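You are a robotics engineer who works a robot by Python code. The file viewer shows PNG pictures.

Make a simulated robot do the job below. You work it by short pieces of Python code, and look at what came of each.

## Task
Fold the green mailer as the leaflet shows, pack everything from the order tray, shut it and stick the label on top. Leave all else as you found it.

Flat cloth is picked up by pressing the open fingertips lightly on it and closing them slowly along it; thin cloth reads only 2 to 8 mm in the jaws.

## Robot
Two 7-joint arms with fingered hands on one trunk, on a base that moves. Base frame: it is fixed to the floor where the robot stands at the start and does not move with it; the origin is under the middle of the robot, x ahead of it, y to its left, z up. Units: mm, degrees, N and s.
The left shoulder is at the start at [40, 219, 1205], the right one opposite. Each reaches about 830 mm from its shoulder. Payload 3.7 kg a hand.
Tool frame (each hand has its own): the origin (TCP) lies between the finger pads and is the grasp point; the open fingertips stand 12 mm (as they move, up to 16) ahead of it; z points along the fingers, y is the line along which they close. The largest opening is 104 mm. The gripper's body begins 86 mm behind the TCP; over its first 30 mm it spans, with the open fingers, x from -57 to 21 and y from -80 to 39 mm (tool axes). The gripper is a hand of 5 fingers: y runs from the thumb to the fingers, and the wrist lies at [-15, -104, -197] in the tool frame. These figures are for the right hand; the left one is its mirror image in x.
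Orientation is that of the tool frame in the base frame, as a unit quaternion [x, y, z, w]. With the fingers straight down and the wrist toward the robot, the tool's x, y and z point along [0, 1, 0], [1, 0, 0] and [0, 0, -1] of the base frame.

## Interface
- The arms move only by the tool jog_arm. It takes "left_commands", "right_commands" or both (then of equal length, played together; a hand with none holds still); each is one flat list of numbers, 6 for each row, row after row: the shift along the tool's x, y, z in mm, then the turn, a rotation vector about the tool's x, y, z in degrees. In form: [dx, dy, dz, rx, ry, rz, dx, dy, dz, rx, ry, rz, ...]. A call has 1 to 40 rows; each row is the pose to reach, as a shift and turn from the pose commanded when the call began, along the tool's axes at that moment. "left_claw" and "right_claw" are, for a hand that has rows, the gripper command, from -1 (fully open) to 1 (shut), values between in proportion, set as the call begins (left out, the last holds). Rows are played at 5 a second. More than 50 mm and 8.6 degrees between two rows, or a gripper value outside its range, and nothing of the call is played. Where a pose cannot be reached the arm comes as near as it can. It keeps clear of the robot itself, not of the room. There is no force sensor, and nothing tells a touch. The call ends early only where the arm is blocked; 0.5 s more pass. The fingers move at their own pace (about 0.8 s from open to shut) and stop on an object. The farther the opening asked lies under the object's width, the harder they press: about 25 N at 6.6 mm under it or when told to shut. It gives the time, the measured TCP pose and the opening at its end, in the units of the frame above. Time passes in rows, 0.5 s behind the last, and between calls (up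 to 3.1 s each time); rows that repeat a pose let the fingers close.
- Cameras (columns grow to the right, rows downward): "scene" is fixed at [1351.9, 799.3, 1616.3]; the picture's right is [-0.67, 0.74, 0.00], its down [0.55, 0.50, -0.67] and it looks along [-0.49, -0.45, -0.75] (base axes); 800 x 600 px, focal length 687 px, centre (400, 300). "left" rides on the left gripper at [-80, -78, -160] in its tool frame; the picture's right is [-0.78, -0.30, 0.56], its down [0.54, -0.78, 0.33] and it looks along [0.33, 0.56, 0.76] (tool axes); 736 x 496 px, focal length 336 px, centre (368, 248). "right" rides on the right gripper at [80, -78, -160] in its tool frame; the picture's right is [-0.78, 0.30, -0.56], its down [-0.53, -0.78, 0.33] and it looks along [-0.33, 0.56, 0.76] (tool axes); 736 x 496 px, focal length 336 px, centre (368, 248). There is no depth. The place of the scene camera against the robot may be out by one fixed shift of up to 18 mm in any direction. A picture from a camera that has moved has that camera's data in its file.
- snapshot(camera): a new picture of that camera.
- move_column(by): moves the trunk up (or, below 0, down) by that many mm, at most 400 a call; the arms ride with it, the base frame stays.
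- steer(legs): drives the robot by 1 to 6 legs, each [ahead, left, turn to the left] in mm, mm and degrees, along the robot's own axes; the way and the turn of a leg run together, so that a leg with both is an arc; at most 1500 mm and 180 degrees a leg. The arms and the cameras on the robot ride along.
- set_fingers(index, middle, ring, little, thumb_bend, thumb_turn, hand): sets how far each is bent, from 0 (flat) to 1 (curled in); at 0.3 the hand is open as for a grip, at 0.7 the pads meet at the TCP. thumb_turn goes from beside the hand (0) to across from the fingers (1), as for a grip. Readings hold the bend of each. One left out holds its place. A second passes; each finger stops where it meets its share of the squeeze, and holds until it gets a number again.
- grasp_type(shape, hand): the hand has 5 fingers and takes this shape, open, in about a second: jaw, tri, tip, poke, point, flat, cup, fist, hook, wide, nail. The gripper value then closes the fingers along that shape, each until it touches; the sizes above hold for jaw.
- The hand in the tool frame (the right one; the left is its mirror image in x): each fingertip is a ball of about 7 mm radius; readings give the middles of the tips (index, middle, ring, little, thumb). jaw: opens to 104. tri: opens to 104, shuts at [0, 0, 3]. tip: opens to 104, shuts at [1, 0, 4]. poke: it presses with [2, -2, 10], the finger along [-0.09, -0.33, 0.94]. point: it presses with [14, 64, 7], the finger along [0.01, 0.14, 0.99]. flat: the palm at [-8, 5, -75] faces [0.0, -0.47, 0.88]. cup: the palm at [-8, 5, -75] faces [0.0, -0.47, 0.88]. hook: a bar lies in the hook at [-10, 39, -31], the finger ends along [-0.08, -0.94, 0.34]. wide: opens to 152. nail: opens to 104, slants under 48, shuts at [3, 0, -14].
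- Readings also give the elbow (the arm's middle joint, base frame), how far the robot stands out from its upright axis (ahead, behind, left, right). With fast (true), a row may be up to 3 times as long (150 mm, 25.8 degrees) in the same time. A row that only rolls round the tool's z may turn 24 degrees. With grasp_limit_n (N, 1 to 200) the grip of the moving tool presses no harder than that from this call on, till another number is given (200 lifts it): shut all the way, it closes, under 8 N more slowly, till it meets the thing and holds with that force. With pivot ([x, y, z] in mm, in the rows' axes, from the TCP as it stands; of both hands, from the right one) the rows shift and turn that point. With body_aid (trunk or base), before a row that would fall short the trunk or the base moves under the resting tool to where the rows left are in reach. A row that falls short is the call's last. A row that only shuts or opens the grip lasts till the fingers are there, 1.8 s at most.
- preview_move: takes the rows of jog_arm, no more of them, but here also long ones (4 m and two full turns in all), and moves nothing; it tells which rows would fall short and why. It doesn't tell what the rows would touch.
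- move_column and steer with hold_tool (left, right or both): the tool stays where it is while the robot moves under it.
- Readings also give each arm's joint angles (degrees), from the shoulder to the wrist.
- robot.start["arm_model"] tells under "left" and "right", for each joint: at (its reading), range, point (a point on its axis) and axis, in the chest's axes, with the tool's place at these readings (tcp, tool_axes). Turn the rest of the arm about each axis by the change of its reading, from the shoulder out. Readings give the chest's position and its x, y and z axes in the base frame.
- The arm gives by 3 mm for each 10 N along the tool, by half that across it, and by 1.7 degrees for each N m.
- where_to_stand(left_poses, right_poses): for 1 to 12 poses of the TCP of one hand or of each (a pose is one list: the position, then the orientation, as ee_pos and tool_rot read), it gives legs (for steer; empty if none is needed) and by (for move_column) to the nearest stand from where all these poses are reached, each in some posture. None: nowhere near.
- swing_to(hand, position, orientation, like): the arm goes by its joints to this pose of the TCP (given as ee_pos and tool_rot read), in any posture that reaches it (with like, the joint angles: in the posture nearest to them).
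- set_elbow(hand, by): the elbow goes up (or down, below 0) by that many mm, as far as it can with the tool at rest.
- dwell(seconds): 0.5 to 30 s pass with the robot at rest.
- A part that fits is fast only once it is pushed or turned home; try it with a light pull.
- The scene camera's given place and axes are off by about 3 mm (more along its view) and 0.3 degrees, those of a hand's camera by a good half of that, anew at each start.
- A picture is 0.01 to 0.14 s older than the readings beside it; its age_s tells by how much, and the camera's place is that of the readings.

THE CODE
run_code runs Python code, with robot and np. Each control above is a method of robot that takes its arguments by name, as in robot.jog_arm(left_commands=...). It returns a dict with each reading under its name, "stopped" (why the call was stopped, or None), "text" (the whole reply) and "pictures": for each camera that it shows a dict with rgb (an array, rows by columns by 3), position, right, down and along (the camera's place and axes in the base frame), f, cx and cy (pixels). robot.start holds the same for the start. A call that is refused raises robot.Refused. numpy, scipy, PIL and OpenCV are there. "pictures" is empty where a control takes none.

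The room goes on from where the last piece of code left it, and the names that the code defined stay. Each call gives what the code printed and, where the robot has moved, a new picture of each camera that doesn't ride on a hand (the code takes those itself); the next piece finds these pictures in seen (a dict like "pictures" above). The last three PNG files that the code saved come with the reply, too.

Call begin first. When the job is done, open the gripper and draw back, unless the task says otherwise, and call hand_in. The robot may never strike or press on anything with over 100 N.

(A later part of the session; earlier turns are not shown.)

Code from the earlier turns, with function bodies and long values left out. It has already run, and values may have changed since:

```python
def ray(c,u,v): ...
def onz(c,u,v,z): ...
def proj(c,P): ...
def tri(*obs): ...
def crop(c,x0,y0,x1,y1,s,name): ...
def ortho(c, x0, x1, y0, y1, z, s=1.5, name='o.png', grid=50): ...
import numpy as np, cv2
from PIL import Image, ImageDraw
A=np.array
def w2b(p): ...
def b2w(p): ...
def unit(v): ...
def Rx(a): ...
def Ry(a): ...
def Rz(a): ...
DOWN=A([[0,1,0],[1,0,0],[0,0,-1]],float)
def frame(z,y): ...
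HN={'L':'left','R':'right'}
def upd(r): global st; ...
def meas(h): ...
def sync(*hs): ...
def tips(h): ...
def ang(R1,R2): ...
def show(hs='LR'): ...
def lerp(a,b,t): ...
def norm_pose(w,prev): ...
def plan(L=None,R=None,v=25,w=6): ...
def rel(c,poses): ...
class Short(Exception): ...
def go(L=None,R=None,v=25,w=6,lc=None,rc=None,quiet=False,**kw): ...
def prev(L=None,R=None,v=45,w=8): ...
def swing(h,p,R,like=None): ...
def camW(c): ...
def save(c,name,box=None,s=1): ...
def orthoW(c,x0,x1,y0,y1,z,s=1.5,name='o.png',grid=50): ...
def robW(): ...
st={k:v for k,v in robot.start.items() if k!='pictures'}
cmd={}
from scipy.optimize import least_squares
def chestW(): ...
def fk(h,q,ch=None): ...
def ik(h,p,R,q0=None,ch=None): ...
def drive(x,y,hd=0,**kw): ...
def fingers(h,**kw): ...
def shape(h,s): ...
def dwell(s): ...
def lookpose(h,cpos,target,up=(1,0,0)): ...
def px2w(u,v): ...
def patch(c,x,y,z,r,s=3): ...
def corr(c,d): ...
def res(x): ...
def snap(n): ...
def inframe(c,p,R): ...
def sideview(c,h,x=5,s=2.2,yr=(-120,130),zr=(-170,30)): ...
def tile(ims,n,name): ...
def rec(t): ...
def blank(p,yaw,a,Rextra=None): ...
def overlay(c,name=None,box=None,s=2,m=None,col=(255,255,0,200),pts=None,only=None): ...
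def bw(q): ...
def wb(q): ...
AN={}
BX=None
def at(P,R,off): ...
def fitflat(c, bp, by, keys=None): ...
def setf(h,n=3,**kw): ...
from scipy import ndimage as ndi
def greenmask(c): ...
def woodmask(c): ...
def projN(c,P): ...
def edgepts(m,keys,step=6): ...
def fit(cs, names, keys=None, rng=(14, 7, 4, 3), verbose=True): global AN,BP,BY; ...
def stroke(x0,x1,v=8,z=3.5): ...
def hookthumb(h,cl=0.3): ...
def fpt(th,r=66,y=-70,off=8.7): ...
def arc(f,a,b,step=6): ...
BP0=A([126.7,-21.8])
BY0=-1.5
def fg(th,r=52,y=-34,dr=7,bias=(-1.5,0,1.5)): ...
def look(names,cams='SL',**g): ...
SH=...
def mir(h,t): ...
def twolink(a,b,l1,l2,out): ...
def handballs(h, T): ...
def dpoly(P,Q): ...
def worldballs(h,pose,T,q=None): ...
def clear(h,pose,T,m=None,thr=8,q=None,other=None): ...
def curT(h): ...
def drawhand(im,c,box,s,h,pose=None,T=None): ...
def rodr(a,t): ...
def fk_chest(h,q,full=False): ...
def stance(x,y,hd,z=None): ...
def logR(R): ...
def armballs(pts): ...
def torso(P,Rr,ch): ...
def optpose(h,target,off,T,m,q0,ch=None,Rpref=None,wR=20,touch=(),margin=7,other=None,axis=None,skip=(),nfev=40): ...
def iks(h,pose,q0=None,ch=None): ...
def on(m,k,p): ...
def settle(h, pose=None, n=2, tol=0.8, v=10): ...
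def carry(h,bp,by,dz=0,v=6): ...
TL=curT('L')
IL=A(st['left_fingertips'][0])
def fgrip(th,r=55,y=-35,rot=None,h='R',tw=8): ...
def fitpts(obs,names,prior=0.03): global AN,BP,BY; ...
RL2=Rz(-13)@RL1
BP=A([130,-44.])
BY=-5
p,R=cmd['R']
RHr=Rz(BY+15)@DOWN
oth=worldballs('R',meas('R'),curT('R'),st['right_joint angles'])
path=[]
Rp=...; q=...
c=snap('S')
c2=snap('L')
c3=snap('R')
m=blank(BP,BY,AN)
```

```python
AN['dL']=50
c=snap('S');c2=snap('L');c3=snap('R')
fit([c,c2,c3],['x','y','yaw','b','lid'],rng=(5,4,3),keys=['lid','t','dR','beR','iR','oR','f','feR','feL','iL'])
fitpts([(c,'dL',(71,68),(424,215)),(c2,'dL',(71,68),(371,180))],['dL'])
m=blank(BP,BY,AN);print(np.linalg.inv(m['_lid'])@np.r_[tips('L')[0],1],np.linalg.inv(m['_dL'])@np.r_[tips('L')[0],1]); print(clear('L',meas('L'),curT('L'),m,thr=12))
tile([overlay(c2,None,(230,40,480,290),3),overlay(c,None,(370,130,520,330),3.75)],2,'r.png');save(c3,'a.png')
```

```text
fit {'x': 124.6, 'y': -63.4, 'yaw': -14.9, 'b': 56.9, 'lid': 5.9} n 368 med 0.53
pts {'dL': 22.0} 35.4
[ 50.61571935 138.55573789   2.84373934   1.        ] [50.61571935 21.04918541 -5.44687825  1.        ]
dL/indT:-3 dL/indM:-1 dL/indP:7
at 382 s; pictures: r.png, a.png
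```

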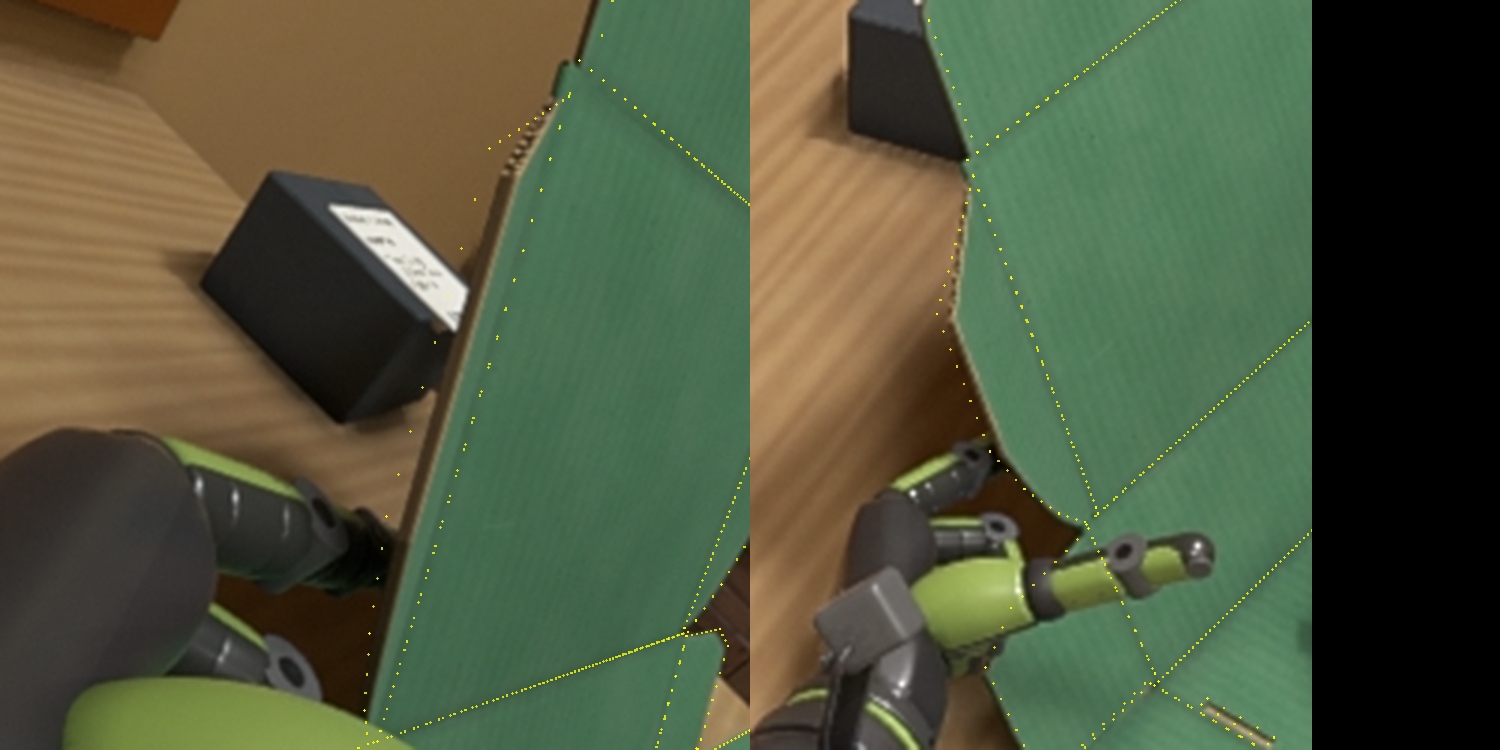

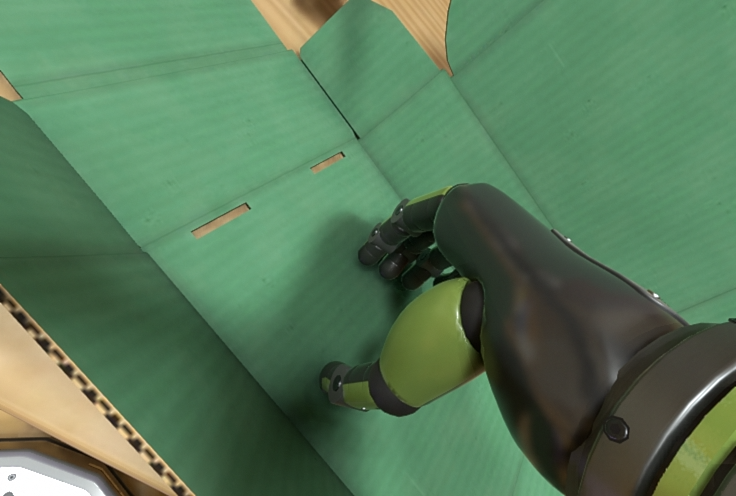

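```python
AN['dL']=29
m=blank(BP,BY,AN); loc=(np.linalg.inv(m['_b'])@np.r_[cmd['L'][0]+cmd['L'][1]@IL,1])[:3]; print(loc)
oth=worldballs('R',meas('R'),curT('R'),st['right_joint angles'])
q=A(st['left_joint angles']);Rp=cmd['L'][1];path=[]
for th in (66,75,84,93):
    m=blank(BP,BY,{**AN,'b':th})
    pose,q,cost=optpose('L',on(m,'b',loc),IL,TL,m,q,None,Rp,wR=40,touch=('indT','indM'),other=oth,margin=5)
    Rp=pose[1];path.append(pose); print(th,cost,pose[0].round(),pose[1][:,2].round(2),q.round(),clear('L',pose,TL,m,thr=6,other=oth))
go(L=path,v=8,w=3)
AN.update(b=90);c=snap('S');c2=snap('L');c3=snap('R')
KS=['lid','t','dR','beR','iR','oR','f','feR','feL','iL']
fit([c,c2,c3],['x','y','yaw','b','lid'],rng=(20,14,10,7,4,3),keys=KS)
m=blank(BP,BY,AN);print(np.linalg.inv(m['_b'])@np.r_[tips('L')[0],1],st['left_fingertips'][0]); print(clear('L',meas('L'),curT('L'),m,thr=10))
tile([overlay(c2,None,s=1),overlay(c,None,(300,60,760,440),1.3)],2,'r.png')
```

```text
[124.50052901 137.05283829   9.86072512]
66 1.8 [237.  76. 111.] [-0.59 -0.77 -0.24] [ 34.  37. -25.  53. 127. -75. -18.] dL/indT:-3 dL/indM:0
75 1.8 [218.  80. 116.] [-0.59 -0.77 -0.24] [ 29.  39. -21.  61. 126. -74. -15.] dL/indT:-3 dL/indM:1
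84 1.8 [199.  85. 118.] [-0.59 -0.77 -0.24] [ 23.  41. -18.  68. 126. -73. -13.] dL/indT:-3 dL/indM:1
93 1.8 [180.  90. 117.] [-0.59 -0.77 -0.24] [ 19.  42. -16.  73. 126. -71. -12.] dL/indT:-3 dL/indM:1
L p [182.1  90.  118.1] err [ 1.6 -0.5  1.2] 0.5deg w 135.6 q [21, 48, -26, 74, 135, -65, -16]
fit {'x': 124.6, 'y': -64.6, 'yaw': -14.8, 'b': 93.5, 'lid': 6.4} n 396 med 0.65
[127.90463298 137.56929672   5.88862299   1.        ] [-8.5, 57.9, 3.0]
dL/indT:1 dL/indM:6
at 385 s; pictures: scene, r.png
```

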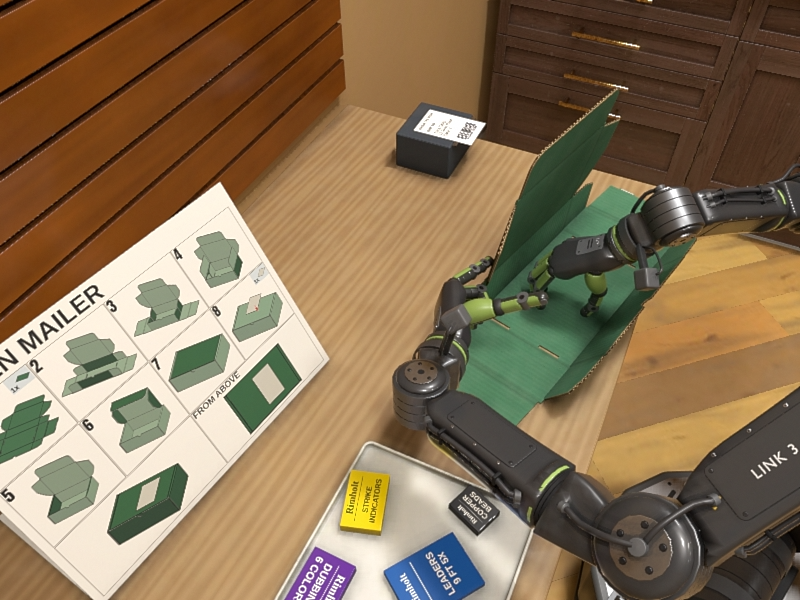

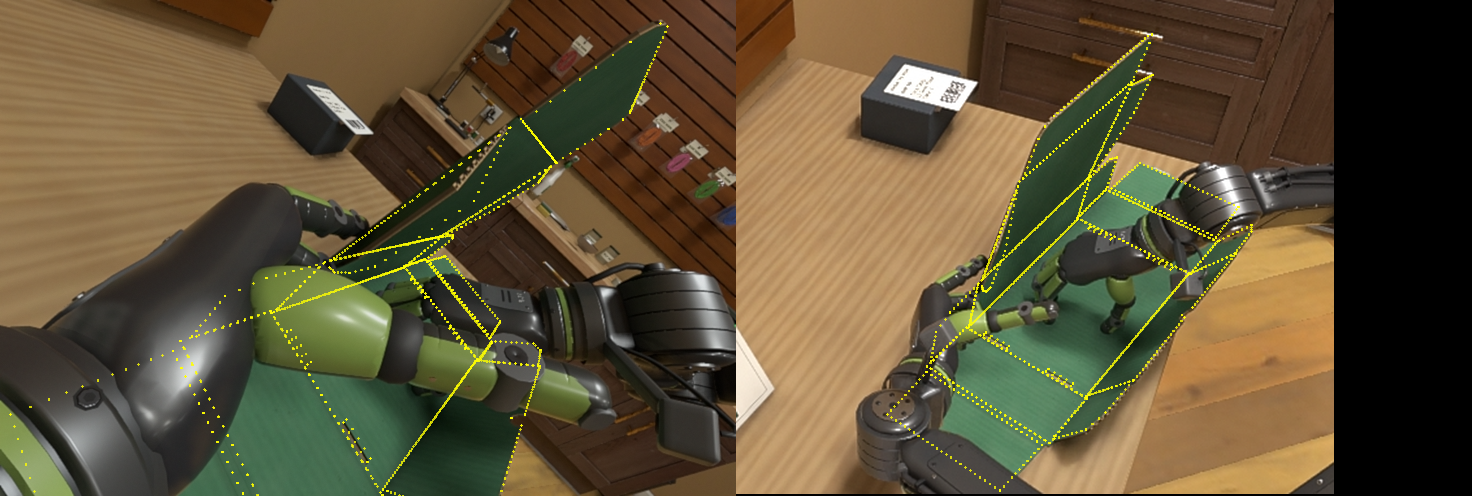

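```python
m=blank(BP,BY,AN); loc=(np.linalg.inv(m['_b'])@np.r_[cmd['L'][0]+cmd['L'][1]@IL,1])[:3]; print(loc)
oth=worldballs('R',meas('R'),curT('R'),st['right_joint angles'])
back=path[::-1][1:]
q=A(st['left_joint angles']);Rp=cmd['L'][1];path2=[]
for th in (101,109,114,118):
    m=blank(BP,BY,{**AN,'b':th,'lid':9})
    pose,q,cost=optpose('L',on(m,'b',loc),IL,TL,m,q,None,Rp,wR=40,touch=('indT','indM'),other=oth,margin=5)
    Rp=pose[1];path2.append(pose); print(th,cost,pose[0].round(),pose[1][:,2].round(2),q.round(),clear('L',pose,TL,m,thr=6,other=oth),'|',clear('R',meas('R'),curT('R'),m,thr=12))
```

```text
[124.58912875 138.09643677   8.76511167]
101 0.8 [165.  95. 114.] [-0.59 -0.77 -0.24] [ 17.  47. -22.  77. 133. -66. -16.] dL/indT:1 dL/indM:5 | base/indT:2 base/midT:2 base/thT:3 table/indT:4 table/midT:4 table/thT:5 base/rinT:6 table/rinT:8 base/midM:9
109 0.8 [149.  99. 108.] [-0.59 -0.77 -0.24] [ 12.  47. -18.  80. 132. -66. -16.] dL/indT:1 dL/indM:6 | base/indT:2 base/midT:2 base/thT:3 table/indT:4 table/midT:4 table/thT:5 base/rinT:6 table/rinT:8 base/midM:9
114 0.8 [140. 101. 103.] [-0.59 -0.77 -0.24] [  9.  46. -16.  81. 131. -66. -16.] dL/indT:1 dL/indM:6 | lid/palm:0 base/indT:2 base/midT:2 lid/rinP:2 base/thT:3 lid/litP:3 table/indT:4 table/midT:4 table/thT:5
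118 0.8 [132. 103.  99.] [-0.59 -0.77 -0.24] [  7.  46. -14.  82. 130. -67. -16.] dL/indT:1 dL/indM:6 | lid/palm:-8 t/wrist:-7 lid/litP:-6 lid/rinP:-6 lid/midP:-3 base/indT:2 base/midT:2 b/rinM:3 b/rinP:3
at 385 s; pictures: none, as the robot has not moved
```

```python
go(L=path2[:2],v=8,w=3)
AN.update(b=108);c=snap('S');c2=snap('L');c3=snap('R')
fit([c,c2,c3],['x','y','yaw','b','lid'],rng=(14,10,7,4,3),keys=KS)
dwell(20)
go(L=[path2[0],path[3]]+back+[(path[0][0]+[15,0,-8],path[0][1])],v=8,w=3)
p,R=cmd['L']; go(L=[p+Rz(BY)@A([15,50,0])],v=15,quiet=True)
AN.update(b=74,lid=0,dL=12);c=snap('S');c2=snap('L');c3=snap('R')
fit([c,c2,c3],['x','y','yaw','b','lid'],rng=(25,20,14,10,7,4,3),keys=KS)
tile([overlay(c2,None,s=1),overlay(c,None,(300,60,760,440),1.3)],2,'r.png')
```

```text
L p [147.5  98.9 110.6] err [-1.7  0.2  2.6] 0.3deg w 135.3 q [13, 50, -23, 81, 137, -63, -18]
fit {'x': 124.5, 'y': -62.2, 'yaw': -14.9, 'b': 117.4, 'lid': -4.3} n 305 med 0.6
L p [250.9  75.2 103.4] err [-0.7 -0.3  0.6] 0.2deg w 133.6 q [38, 36, -30, 46, 129, -77, -21]
fit {'x': 123.9, 'y': -64.3, 'yaw': -14.8, 'b': 95.7, 'lid': -16.5} n 295 med 0.45
at 412 s; pictures: scene, r.png
```

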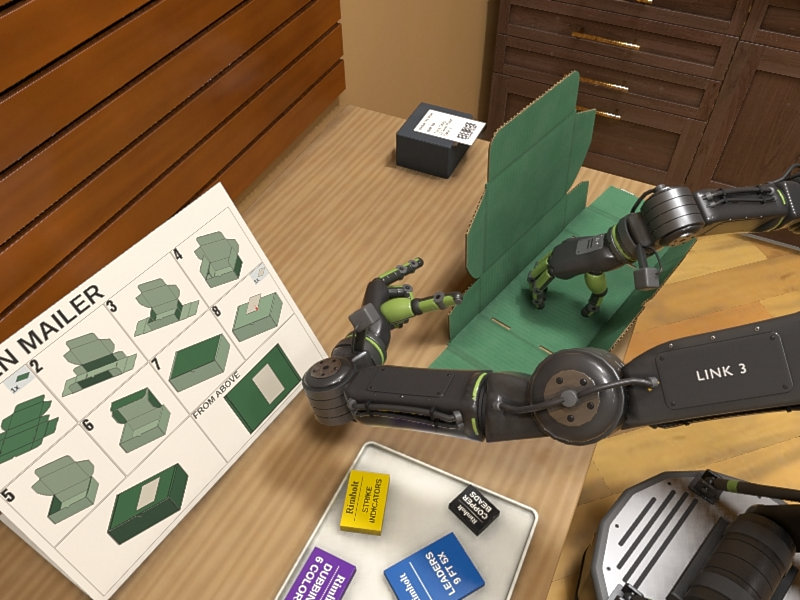

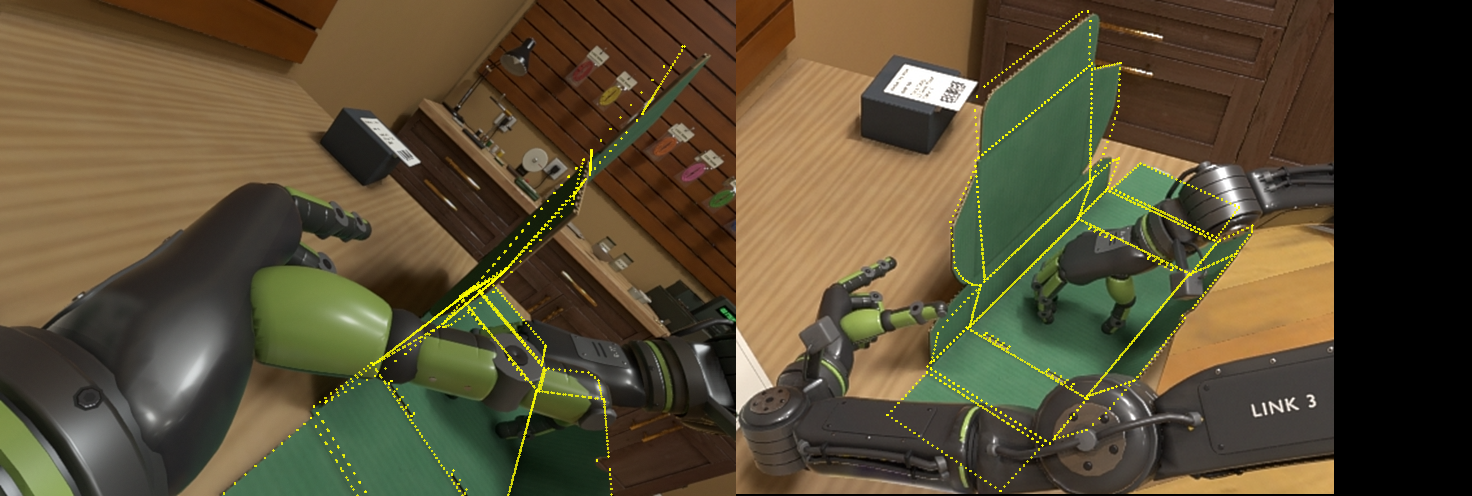

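```python
def cardmask(c):
    im=c['rgb'].astype('f4'); s=im.sum(2)+15
    return np.minimum((im[...,1]-im[...,0])/s-0.075,np.minimum((im[...,1]-im[...,2])/s-0.02,(im[...,2]-im[...,0])/s+0.06)*2)
woodmask=lambda c: -cardmask(c)
import inspect
fit_src=r'''
def visible(m,k,P,c):
    o=c['position']
    for kk,Q in m.items():
        if kk[0]=='_' or kk==k or kk.startswith('slot'): continue
        n=m['_'+kk][:3,2]; den=(o-P)@n
        if abs(den)<1e-6: continue
        t=((Q[0]-P)@n)/den
        if 0<t<1 and t*np.linalg.norm(o-P)>3 and dpoly((P+t*(o-P))[None],Q)[0]<0.01: return False
    return True
def fit(cs,names,keys=None,rng=(10,7,4,3),verbose=True,prior=0.15):
    global BP,BY,AN
    def get(): return A([BP[0] if n=='x' else BP[1] if n=='y' else BY if n=='yaw' else AN.get(n,0.) for n in names],float)
    def mk(v):
        d=dict(zip(names,v)); a={**AN,**{k:d[k] for k in d if k not in('x','y','yaw')}}
        return blank([d.get('x',BP[0]),d.get('y',BP[1])],d.get('yaw',BY),a,BX),d,a
    v=get(); G=[ndi.gaussian_filter(-cardmask(c),.6) for c in cs]
    HB=[worldballs(h,meas(h),curT(h),st[HN[h]+'_joint angles']) for h in 'LR']; HP=np.r_[HB[0][0],HB[1][0]]; HR=np.r_[HB[0][1],HB[1][1]]; HL=np.r_[HB[0][2],HB[1][2]]
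    for r_ in rng:
        m=mk(v)[0]; ks=keys or [k for k in m if k[0]!='_' and not k.startswith('slot') and k not in('sL','sR')]
        M=[]
        for ci,c in enumerate(cs):
            hd=HP-c['position']; okb=np.linalg.norm(hd,axis=1)>HR+15
            for k,P,tn,cen in edgepts(m,ks,8):
                (u,u2,uc),z=projN(c,A([P,P+tn,cen]))
                if z[0]<30: continue
                t=unit(u2-u); n=A([t[1],-t[0]]); n=n if n@(u-uc)>0 else -n
                ss=np.arange(-r_-2,r_+2.01,.5); q=u+ss[:,None]*n-0.5
                if q.min()<0 or q[:,0].max()>G[ci].shape[1]-1 or q[:,1].max()>G[ci].shape[0]-1: continue
                g=ndi.map_coordinates(G[ci],[q[:,1],q[:,0]],order=1)
                dg=g[8:]-g[:-8]; ok=(g[:-8]<-0.025)&(g[8:]>0.04)
                if not ok.any(): continue
                dv=unit(P-c['position']); al=hd@dv; 
                if (okb&(al>0)&(al<np.linalg.norm(P-c['position']))&(np.linalg.norm(hd-al[:,None]*dv,axis=1)<HR+4)).any(): continue
                if not visible(m,k,P,c): continue
                ao,ad=ray(c,*(u+n*2.0)); far=ao+ad*2000
                if not visible(m,k,far,c): continue
                i=np.argmax(dg*ok); seg=g[i:i+9]; mid=(seg[0]+seg[-1])/2; j=max(1,np.argmax(seg>mid)); sv=ss[i+j-1]+.5*(mid-seg[j-1])/(seg[j]-seg[j-1])
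                M.append((ci,k,np.linalg.inv(m['_'+k])@np.r_[P,1],u+sv*n,n))
        v0=v.copy()
        def f(v):
            m=mk(v)[0]
            return np.r_[[ (proj(cs[ci],(m['_'+k]@Pl)[:3])-u)@n for ci,k,Pl,u,n in M],(v-v0)*prior]
        s=least_squares(f,v,loss='cauchy',f_scale=max(.8,r_/4)); v=s.x
    _,d,a=mk(v); BP=A([d.get('x',BP[0]),d.get('y',BP[1])]); BY=d.get('yaw',BY); AN=a
    sd=np.sqrt(np.diag(np.linalg.pinv(s.jac.T@s.jac)))
    if verbose: print('fit',' '.join('%s=%.1f%s'%(k,x,'?' if e>1.0 else '') for (k,x),e in zip(d.items(),sd)),'n',len(M),'med',np.median(np.abs(s.fun[:len(M)])).round(2))
'''
exec(fit_src)
go(R=[cmd['R'][0]+[0,0,30],cmd['R'][0]+[-20,0,130]],L=[cmd['L'][0]+[0,40,20],([170,230,170],Rz(-75)@Ry(-30)@DOWN)],v=20,w=6)
go(R=[([60,-300,150],Rz(40)@Ry(-25)@DOWN)],v=30,w=6)
AN.update(b=84,lid=0,dL=12);c=snap('S');c2=snap('L');c3=snap('R')
fit([c,c2,c3],['x','y','yaw','f','b','lid','dL','dR','t','beL','beR'])
tile([overlay(c2,None,s=1),overlay(c3,None,s=1)],2,'r.png');overlay(c,'s.png',(400,60,740,440),2)
```

```text
L p [169.3 229.7 171.4] err [-0.7 -0.3  1.4] 0.4deg w 133.6 q [-22, 70, 18, 101, 133, -55, -74]
R p [ 93.5 -20.3 138.4] err [-0.6  0.3 -0.1] 0.3deg w 57.4 q [45, 3, -60, 111, 18, -99, 44]
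R p [  59.  -302.8  150.9] err [-1.  -2.8  0.9] 0.4deg w 57.4 q [28, 62, -35, 109, 100, -41, -40]
fit x=121.4 y=-61.7 yaw=-14.7 f=57.2 b=85.1 lid=0.5 dL=14.0 dR=1.0 t=0.4 beL=0.8 beR=0.9 n 667 med 0.74
at 418 s; pictures: scene, r.png, s.png
```

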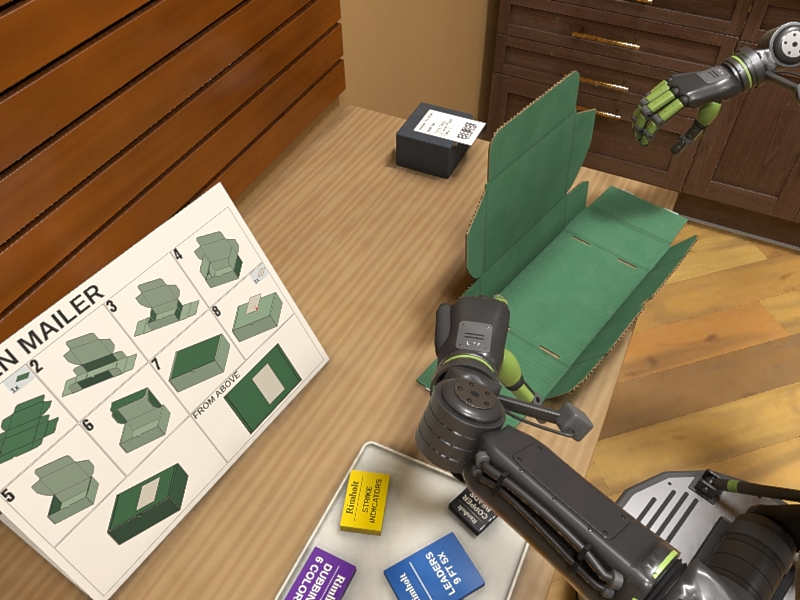

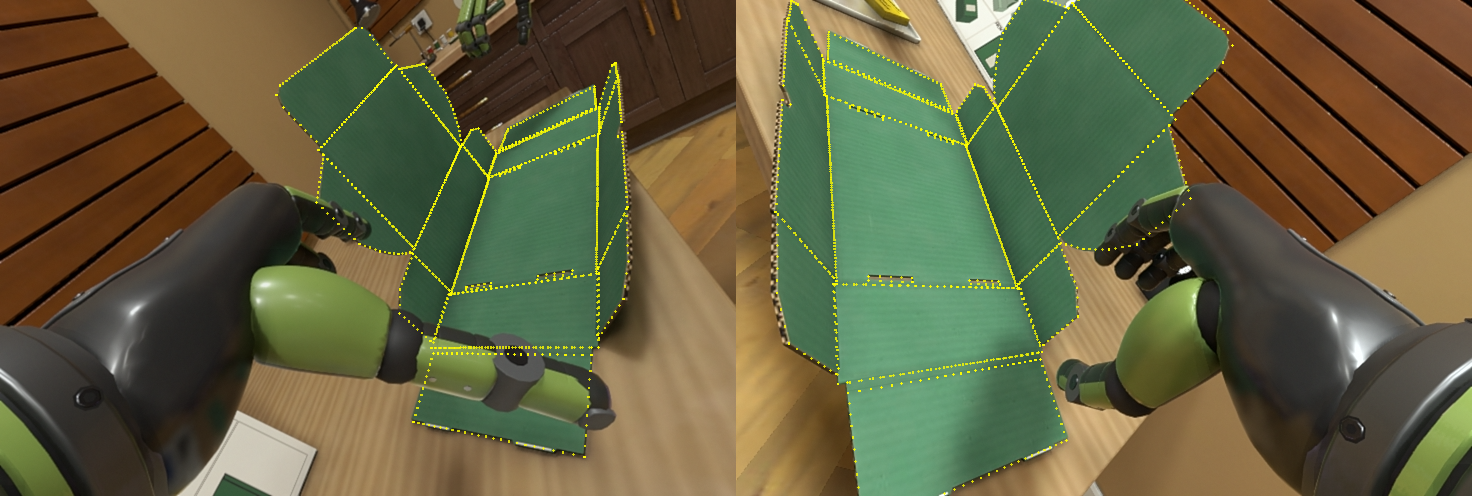

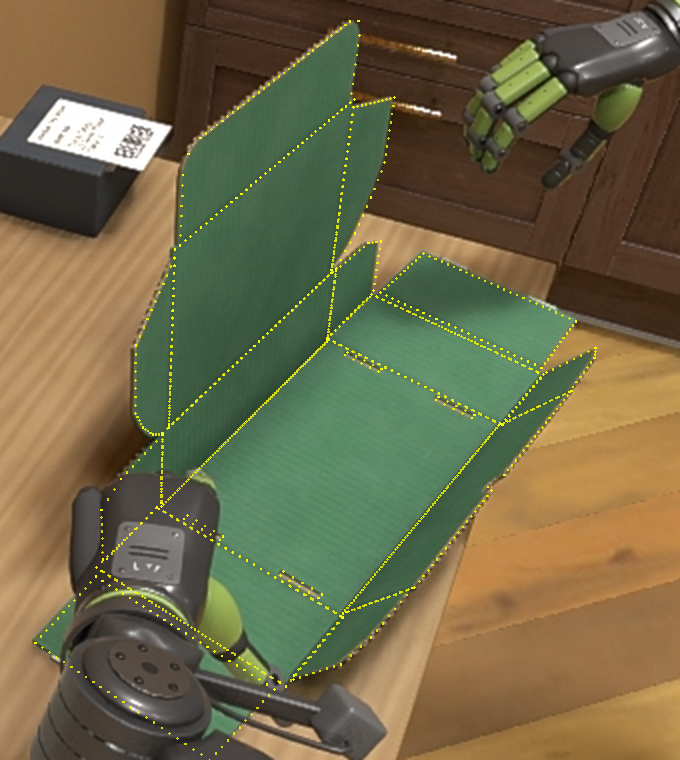

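```python
for th in (57,90,112): 
    p=fgrip(th,52,-30,th+(5 if th<60 else 18)); print(iks('R',p),clear('R',p,SH['jaw'](2),blank(BP,BY,{**AN,'f':th}),thr=15))
go(R=[(bw([-140,-120,170]),fgrip(57,115,-30,64)[1]),fgrip(57,115,-30,64)],rc=0.2,v=25,w=7,quiet=True)
go(R=[fgrip(57,50,-30,64)],v=15); bias=settle('R')
go(R=[None]*3,rc=1,quiet=True); look(['x','y','yaw','f'])
BP0=BP.copy();BY0=BY
def fg2(th,rot,r=50,y=-30):
    global BP,BY
    a,b=BP,BY; BP,BY=BP0,BY0; p,R=fgrip(th,r,y,rot); BP,BY=a,b; return (p+bias+[0,0,-.5],R)
go(R=[fg2(t,t+7+min(11,(t-57)*.5)) for t in np.arange(62,108,5)],v=8,w=4)
c,c2=look(['x','y','yaw','f','b'],f=107)
tile([overlay(c2,None,s=1),overlay(c,None,(400,60,760,440),1.3)],2,'r.png')
```

```text
(array([  16.14849386,   18.54676279,  -79.02761863,  121.55304634,  138.19788541,   84.27243111, -114.30795459]), 0.6) f/indT:-2 f/midT:1 f/thT:1 f/indM:2 f/thM:3 f/rinT:4 f/midM:6 f/litT:9 f/rinM:9
(array([ 51.41541426,  16.16717699, -74.42662016, 108.35707594,  37.7265191 , -94.62838742,  69.45640559]), 0.5) f/indT:-3 f/midT:-1 f/thM:1 f/thT:1 f/indM:2 f/rinT:4 f/midM:6 f/rinM:10 f/litT:11
(array([ 57.33770941,  10.78066041, -71.29015661,  84.49145951,  61.76944576, -94.33726928,  57.04596592]), 0.5) f/indT:-3 f/midT:-1 f/thM:1 f/thT:1 f/indM:2 f/rinT:4 f/midM:6 f/rinM:10 f/litT:11
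NOTE ['right hand out of reach, approached as far as the arm can: row 5 (row 5: joint 4 at its end (1 is at the shoulder); short by 16.0 mm and 4.0 degrees)']
STOPPED None
L p [167.8 229.1 172.3] err [-2.2 -0.9  2.3] 0.2deg w 133.6 q [-21, 70, 18, 101, 133, -56, -74]
R p [   1.8 -214.9  161.1] err [  27.  -160.8   63.7] 21.8deg w 40.3 q [10, 54, -31, 144, 22, -55, 33]
Traceback (most recent call last):
  File "code60", line 4, in <module>
    go(R=[(bw([-140,-120,170]),fgrip(57,115,-30,64)[1]),fgrip(57,115,-30,64)],rc=0.2,v=25,w=7,quiet=True)
    ~~^^^^^^^^^^^^^^^^^^^^^^^^^^^^^^^^^^^^^^^^^^^^^^^^^^^^^^^^^^^^^^^^^^^^^^^^^^^^^^^^^^^^^^^^^^^^^^^^^^^
Short: None
at 419 s; pictures: scene
```

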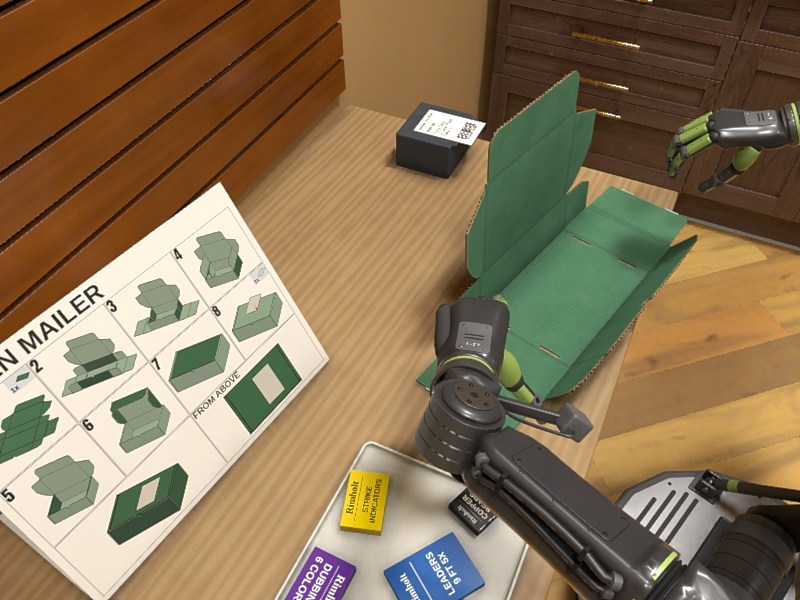

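```python
go(L=[([110,220,190],Rz(-50)@Ry(-15)@DOWN)],v=30,quiet=True)
drive(-385,-20,-5); show()
go(R=[(bw([-130,-60,150]),fgrip(57,115,-30,68)[1]),fgrip(57,115,-30,64)],v=25,w=7,quiet=True)
go(R=[fgrip(57,50,-30,64)],v=15); bias=settle('R')
go(R=[None]*3,rc=1,quiet=True); look(['x','y','yaw','f'])
BP0=BP.copy();BY0=BY
def fg2(th,rot,r=50,y=-30):
    global BP,BY
    a,b=BP,BY; BP,BY=BP0,BY0; p,R=fgrip(th,r,y,rot); BP,BY=a,b; return (p+bias+[0,0,-.5],R)
go(R=[fg2(t,t+7+min(11,(t-57)*.5)) for t in np.arange(62,108,5)],v=8,w=4)
c,c2=look(['x','y','yaw','f','b'],f=107)
tile([overlay(c2,None,s=1),overlay(c,None,(400,60,760,440),1.3)],2,'r.png')
```

```text
drive None [-377.8  -21.7] -5.1
L p [ -0.7 265.3 190.1] err [0. 0. 0.] 0.0deg w 133.6 q [-48, 64, 48, 134, 84, -48, -11]
R p [  -5.7 -182.6  162.6] err [0. 0. 0.] 0.0deg w 40.3 q [10, 54, -31, 144, 22, -54, 33]
NOTE ['right hand out of reach, approached as far as the arm can: row 1 (row 1: joint 4 at its end (1 is at the shoulder); short by 15.0 mm and 5.0 degrees)']
STOPPED None
L p [  0.3 266.1 189.8] err [ 1.   0.8 -0.3] 0.0deg w 133.6 q [-48, 64, 47, 134, 84, -48, -11]
R p [  -3.6 -180.4  159.9] err [  21.5 -126.3   62.5] 34.7deg w 40.3 q [10, 53, -32, 144, 21, -55, 33]
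Traceback (most recent call last):
  File "code61", line 4, in <module>
    go(R=[(bw([-130,-60,150]),fgrip(57,115,-30,68)[1]),fgrip(57,115,-30,64)],v=25,w=7,quiet=True)
    ~~^^^^^^^^^^^^^^^^^^^^^^^^^^^^^^^^^^^^^^^^^^^^^^^^^^^^^^^^^^^^^^^^^^^^^^^^^^^^^^^^^^^^^^^^^^^
Short: None
at 424 s; pictures: scene
```

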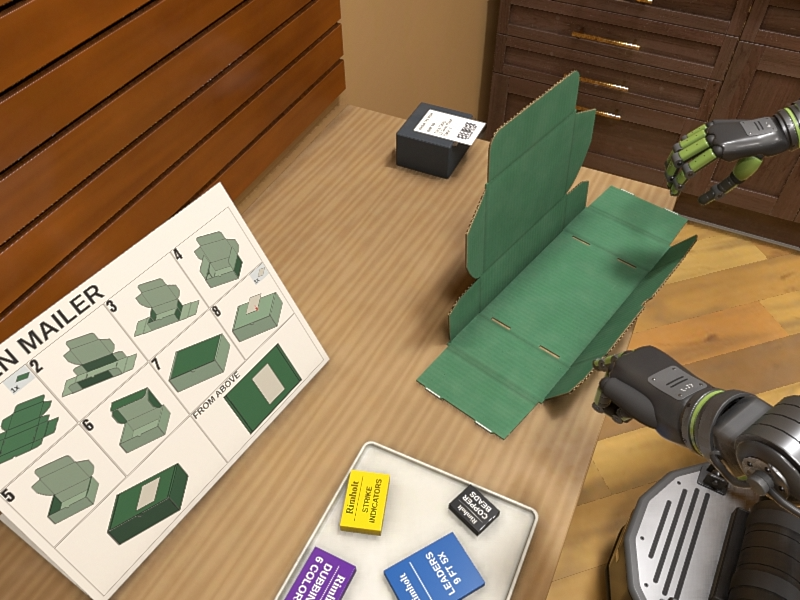

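```python
def ok(L=None,R=None):
    rows=plan(L,R,45,8); a={HN[h]+'_commands':rel(cmd[h],rows[h][:40]) for h in rows}
    t=robot.preview_move(**a)['text']; return ' '.join(l for l in t.split('\n') if not any(l.startswith(k) for k in ('t:','left_','right_','trunk tr','robot x','stands','chest')))
W=[(A([50,-130,160.]),Ry(-10)@DOWN),(bw([-105,-30,125]),fgrip(57,115,-30,75)[1]),fgrip(57,95,-30,68),fgrip(57,50,-30,64)]
print(ok(R=W)); 
go(R=W[:3],L=[([70,250,170],Rz(-50)@Ry(-15)@DOWN)],v=25,w=7,quiet=True)
go(R=W[3:],v=15); bias=settle('R')
go(R=[None]*3,rc=1,quiet=True); look(['x','y','yaw','f'])
BP0=BP.copy();BY0=BY
def fg2(th,rot,r=50,y=-30):
    global BP,BY
    a,b=BP,BY; BP,BY=BP0,BY0; p,R=fgrip(th,r,y,rot); BP,BY=a,b; return (p+bias+[0,0,-.5],R)
go(R=[fg2(t,t+7+min(11,(t-57)*.5)) for t in np.arange(62,108,5)],v=8,w=4)
c,c2=look(['x','y','yaw','f','b'],f=107)
tile([overlay(c2,None,s=1),overlay(c,None,(400,60,760,440),1.3)],2,'r.png')
```

```text
every row is in reach right fingertips at the last pose, as now bent (base frame): [[591.0, 572.0, 852.0], [574.0, 569.0, 853.0], [558.0, 567.0, 858.0], [543.0, 569.0, 871.0], [574.0, 621.0, 829.0]]
R p [  8.1 -63.9  42.3] err [-1.  -0.7 -0.6] 0.5deg w 40.3 q [21, 16, -75, 116, -37, -93, 71]
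fit x=121.2 y=-61.9 yaw=-15.0 f=57.9 n 405 med 0.54
R p [ 50.4 -74.4  48. ] err [ 0.3 -1.5  0.1] 0.3deg w 0.0 q [47, 12, -53, 88, 45, -102, 58]
fit x=119.2 y=-62.5 yaw=-16.5 f=97.6? b=81.5 n 392 med 0.48
at 436 s; pictures: scene, r.png
```

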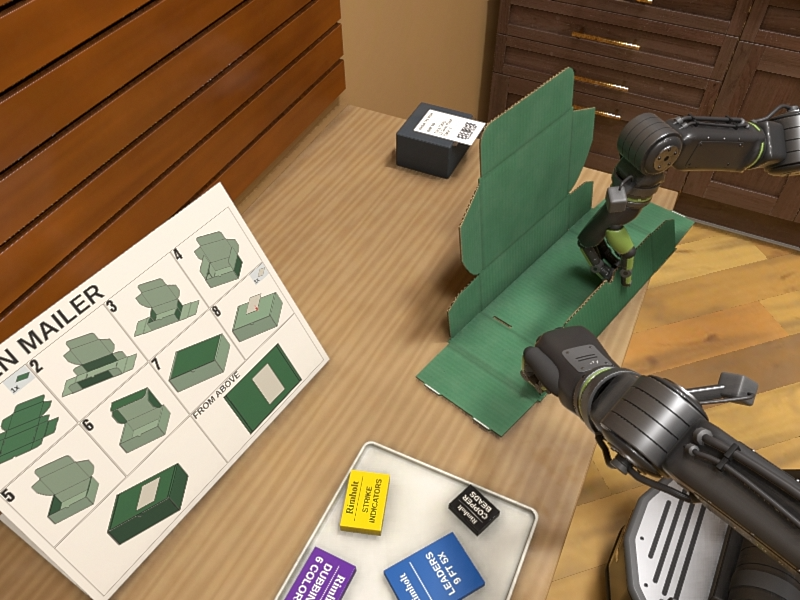

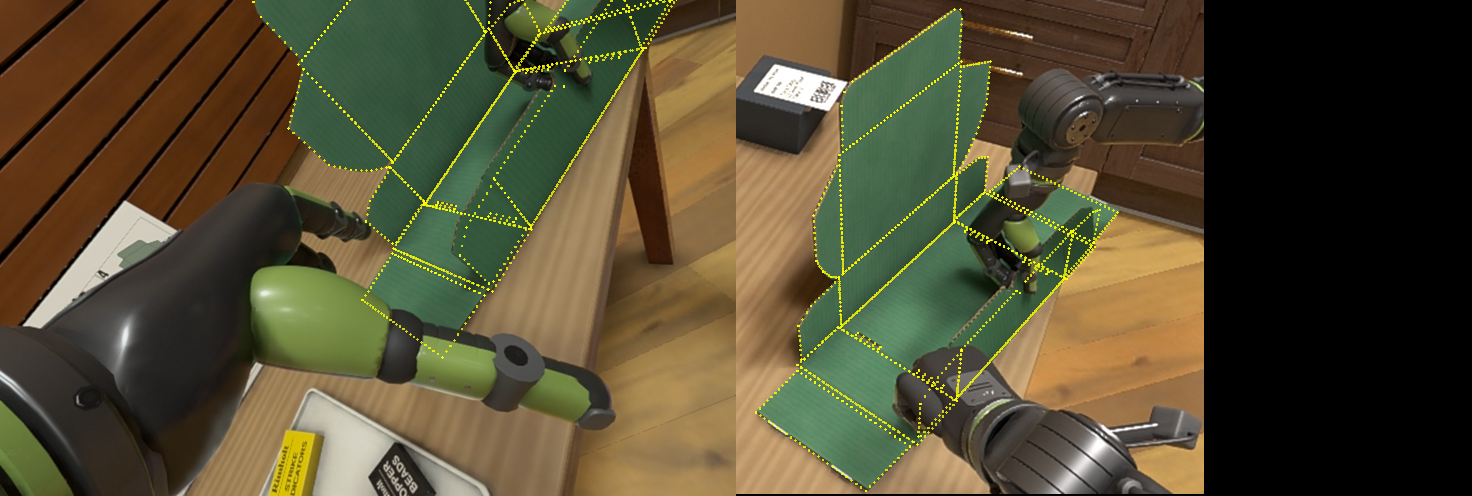

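```python
dwell(20)
go(R=[fg2(t,t+7+min(11,(t-82)*.5)) for t in np.arange(102,81,-5)],v=8,w=4,quiet=True)
go(R=[None],rc=0.3,quiet=True)
c,c2=look(['x','y','yaw','f','b'],f=82,b=85)
tile([overlay(c2,None,s=1),overlay(c,None,(400,60,760,440),1.3)],2,'r.png')
```

```text
fit x=118.1 y=-62.7 yaw=-16.9 f=75.8? b=81.9 n 340 med 0.43
at 460 s; pictures: scene, r.png
```

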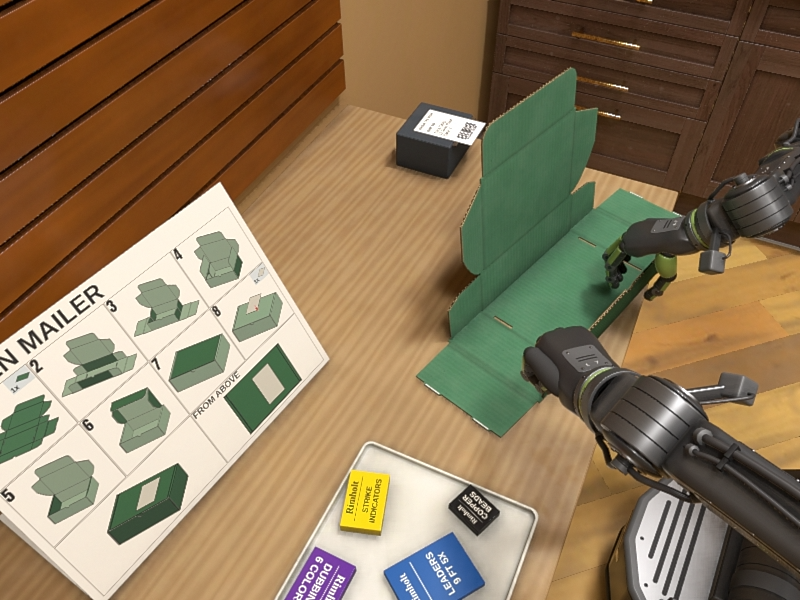

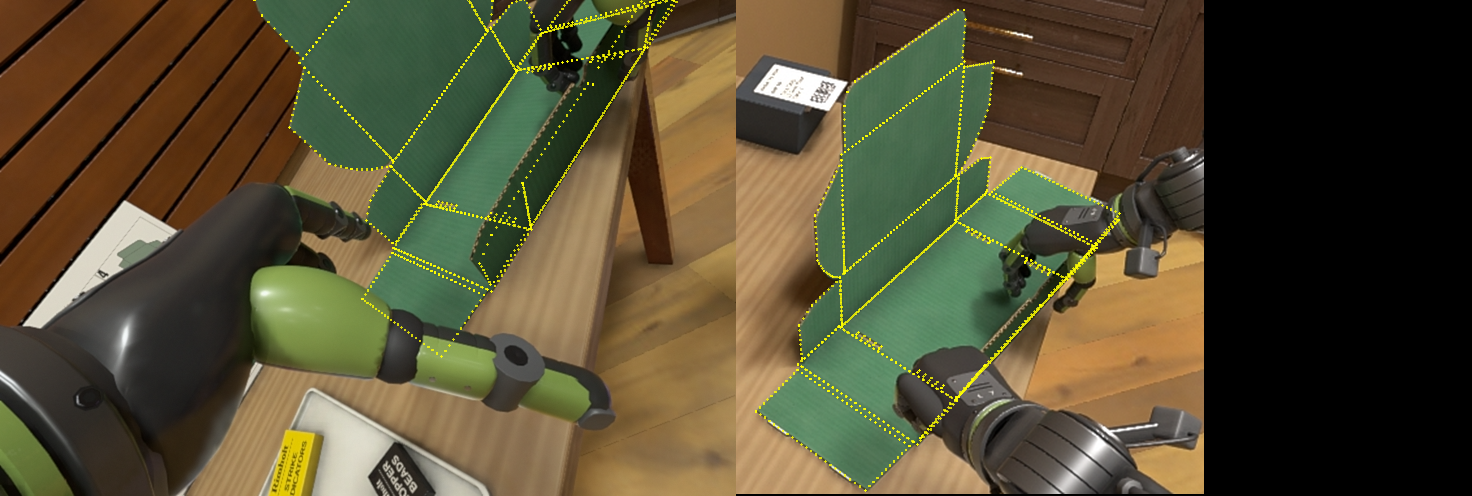

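```python
old=fit_src[fit_src.index("                dg=g[8:]-g[:-8]"):fit_src.index("                M.append")]
new='''                dg=g[8:]-g[:-8]; ok=(g[:-8]<-0.025)&(g[8:]>0.04)
                wpx=int(min(12,max(4,c['f']/z[0]*3.2+2)))
                pk=g[wpx:-wpx]-np.maximum(g[:-2*wpx],g[2*wpx:]); okp=(np.maximum(g[:-2*wpx],g[2*wpx:])<-0.015)&(pk>0.045) if len(g)>2*wpx else A([False])
                if not (ok.any() or okp.any()): continue
                dv=unit(P-c['position']); al=hd@dv
                if (okb&(al>0)&(al<np.linalg.norm(P-c['position']))&(np.linalg.norm(hd-al[:,None]*dv,axis=1)<HR+4)).any(): continue
                if not visible(m,k,P,c): continue
                if okp.any():
                    if not freeedge(m,k,P): continue
                    sv=ss[wpx+np.argmax(pk*okp)]
                else:
                    ao,ad=ray(c,*(u+n*2.0)); far=ao+ad*2000
                    if not visible(m,k,far,c): continue
                    i=np.argmax(dg*ok); seg=g[i:i+9]; mid=(seg[0]+seg[-1])/2; j=max(1,np.argmax(seg>mid)); sv=ss[i+j-1]+.5*(mid-seg[j-1])/(seg[j]-seg[j-1])
'''
fit_src=fit_src.replace(old,new)+'''
_FLAT=blank([0,0],0,{})
def freeedge(m,k,P):
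    pl=np.linalg.inv(m['_'+k])@np.r_[P,1]; q=(_FLAT['_'+k]@pl)[:3]
    return all(dpoly(q[None],Q)[0]>0.7 for kk,Q in _FLAT.items() if kk[0]!='_' and kk!=k and not kk.startswith('slot'))
'''
exec(fit_src)
go(R=[cmd['R'][0]+[0,0,70]],v=20,quiet=True)
go(R=[([60,-290,150],Rz(35)@Ry(-20)@DOWN)],L=[([110,220,170],Rz(-70)@Ry(-20)@DOWN)],v=30,w=6,quiet=True)
c,c2,c3=look(['x','y','yaw','f','b','lid','dL','feL','feR'],'SLR',f=87,b=84)
tile([overlay(c2,None,s=1),overlay(c3,None,s=1)],2,'r.png')
```

```text
fit x=116.5 y=-62.9 yaw=-17.0 f=82.4 b=81.8 lid=0.2 dL=14.4 feL=0.1 feR=0.9 n 700 med 0.59
at 464 s; pictures: scene, r.png
```

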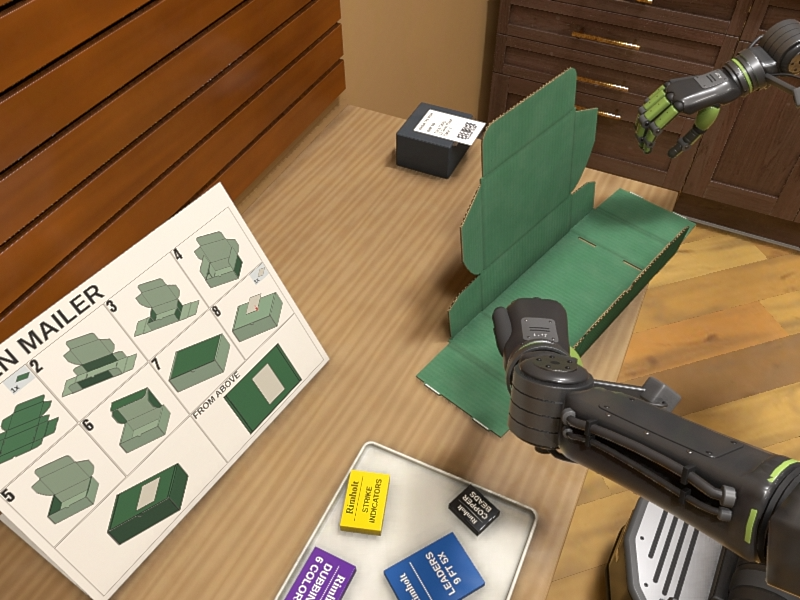

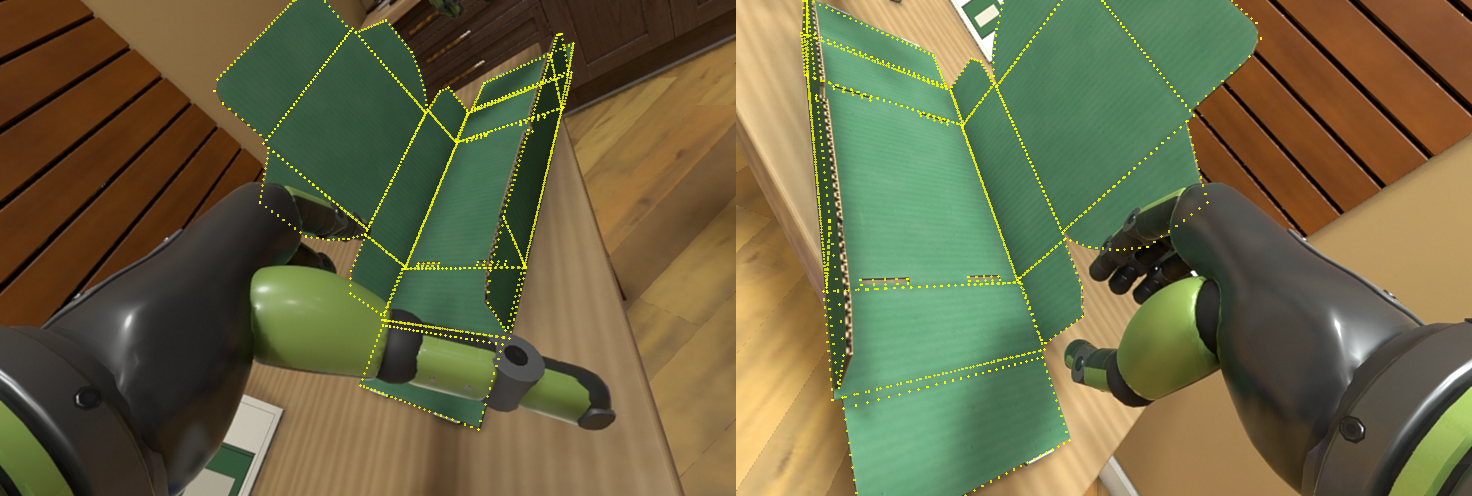

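```python
def trial(c,key,vals,box,s,only):
    im=save(c,None,box,s); d=ImageDraw.Draw(im,'RGBA')
    for v,col in zip(vals,[(255,255,0,255),(255,0,0,255),(0,255,255,255),(255,0,255,255)]):
        m=blank(BP,BY,{**AN,key:v})
        for k in only:
            U,z=projN(c,m[k]); U=(U-box[:2])*s; d.line([tuple(u) for u in np.r_[U,U[:1]]],fill=col[:3]+(150,),width=1)
    return im
tile([trial(c2,'f',[82,86,90],(440,20,620,350),2.6,['f','feL']),trial(c3,'f',[82,86,90],(30,70,210,400),2.6,['f','feR'])],2,'r.png')
```

```text
at 464 s; pictures: r.png
```

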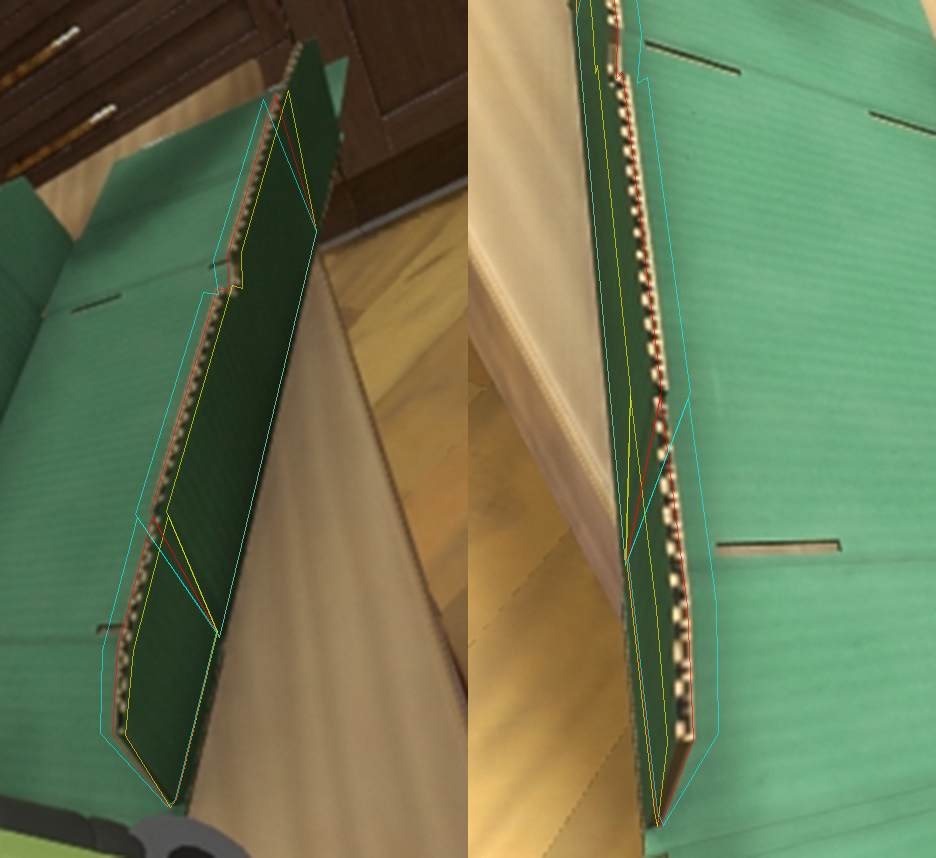

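```python
AN['f']=85.5
dwell(30); look(['x','y','yaw','b','lid'],'SLR'); dwell(30); cs=look(['x','y','yaw','b','lid'],'SLR')
```

```text
fit x=116.6 y=-63.2 yaw=-17.0 b=81.8 lid=0.3 n 698 med 0.61
fit x=116.6 y=-63.2 yaw=-17.0 b=81.8 lid=0.3 n 692 med 0.63
at 524 s; pictures: scene
```

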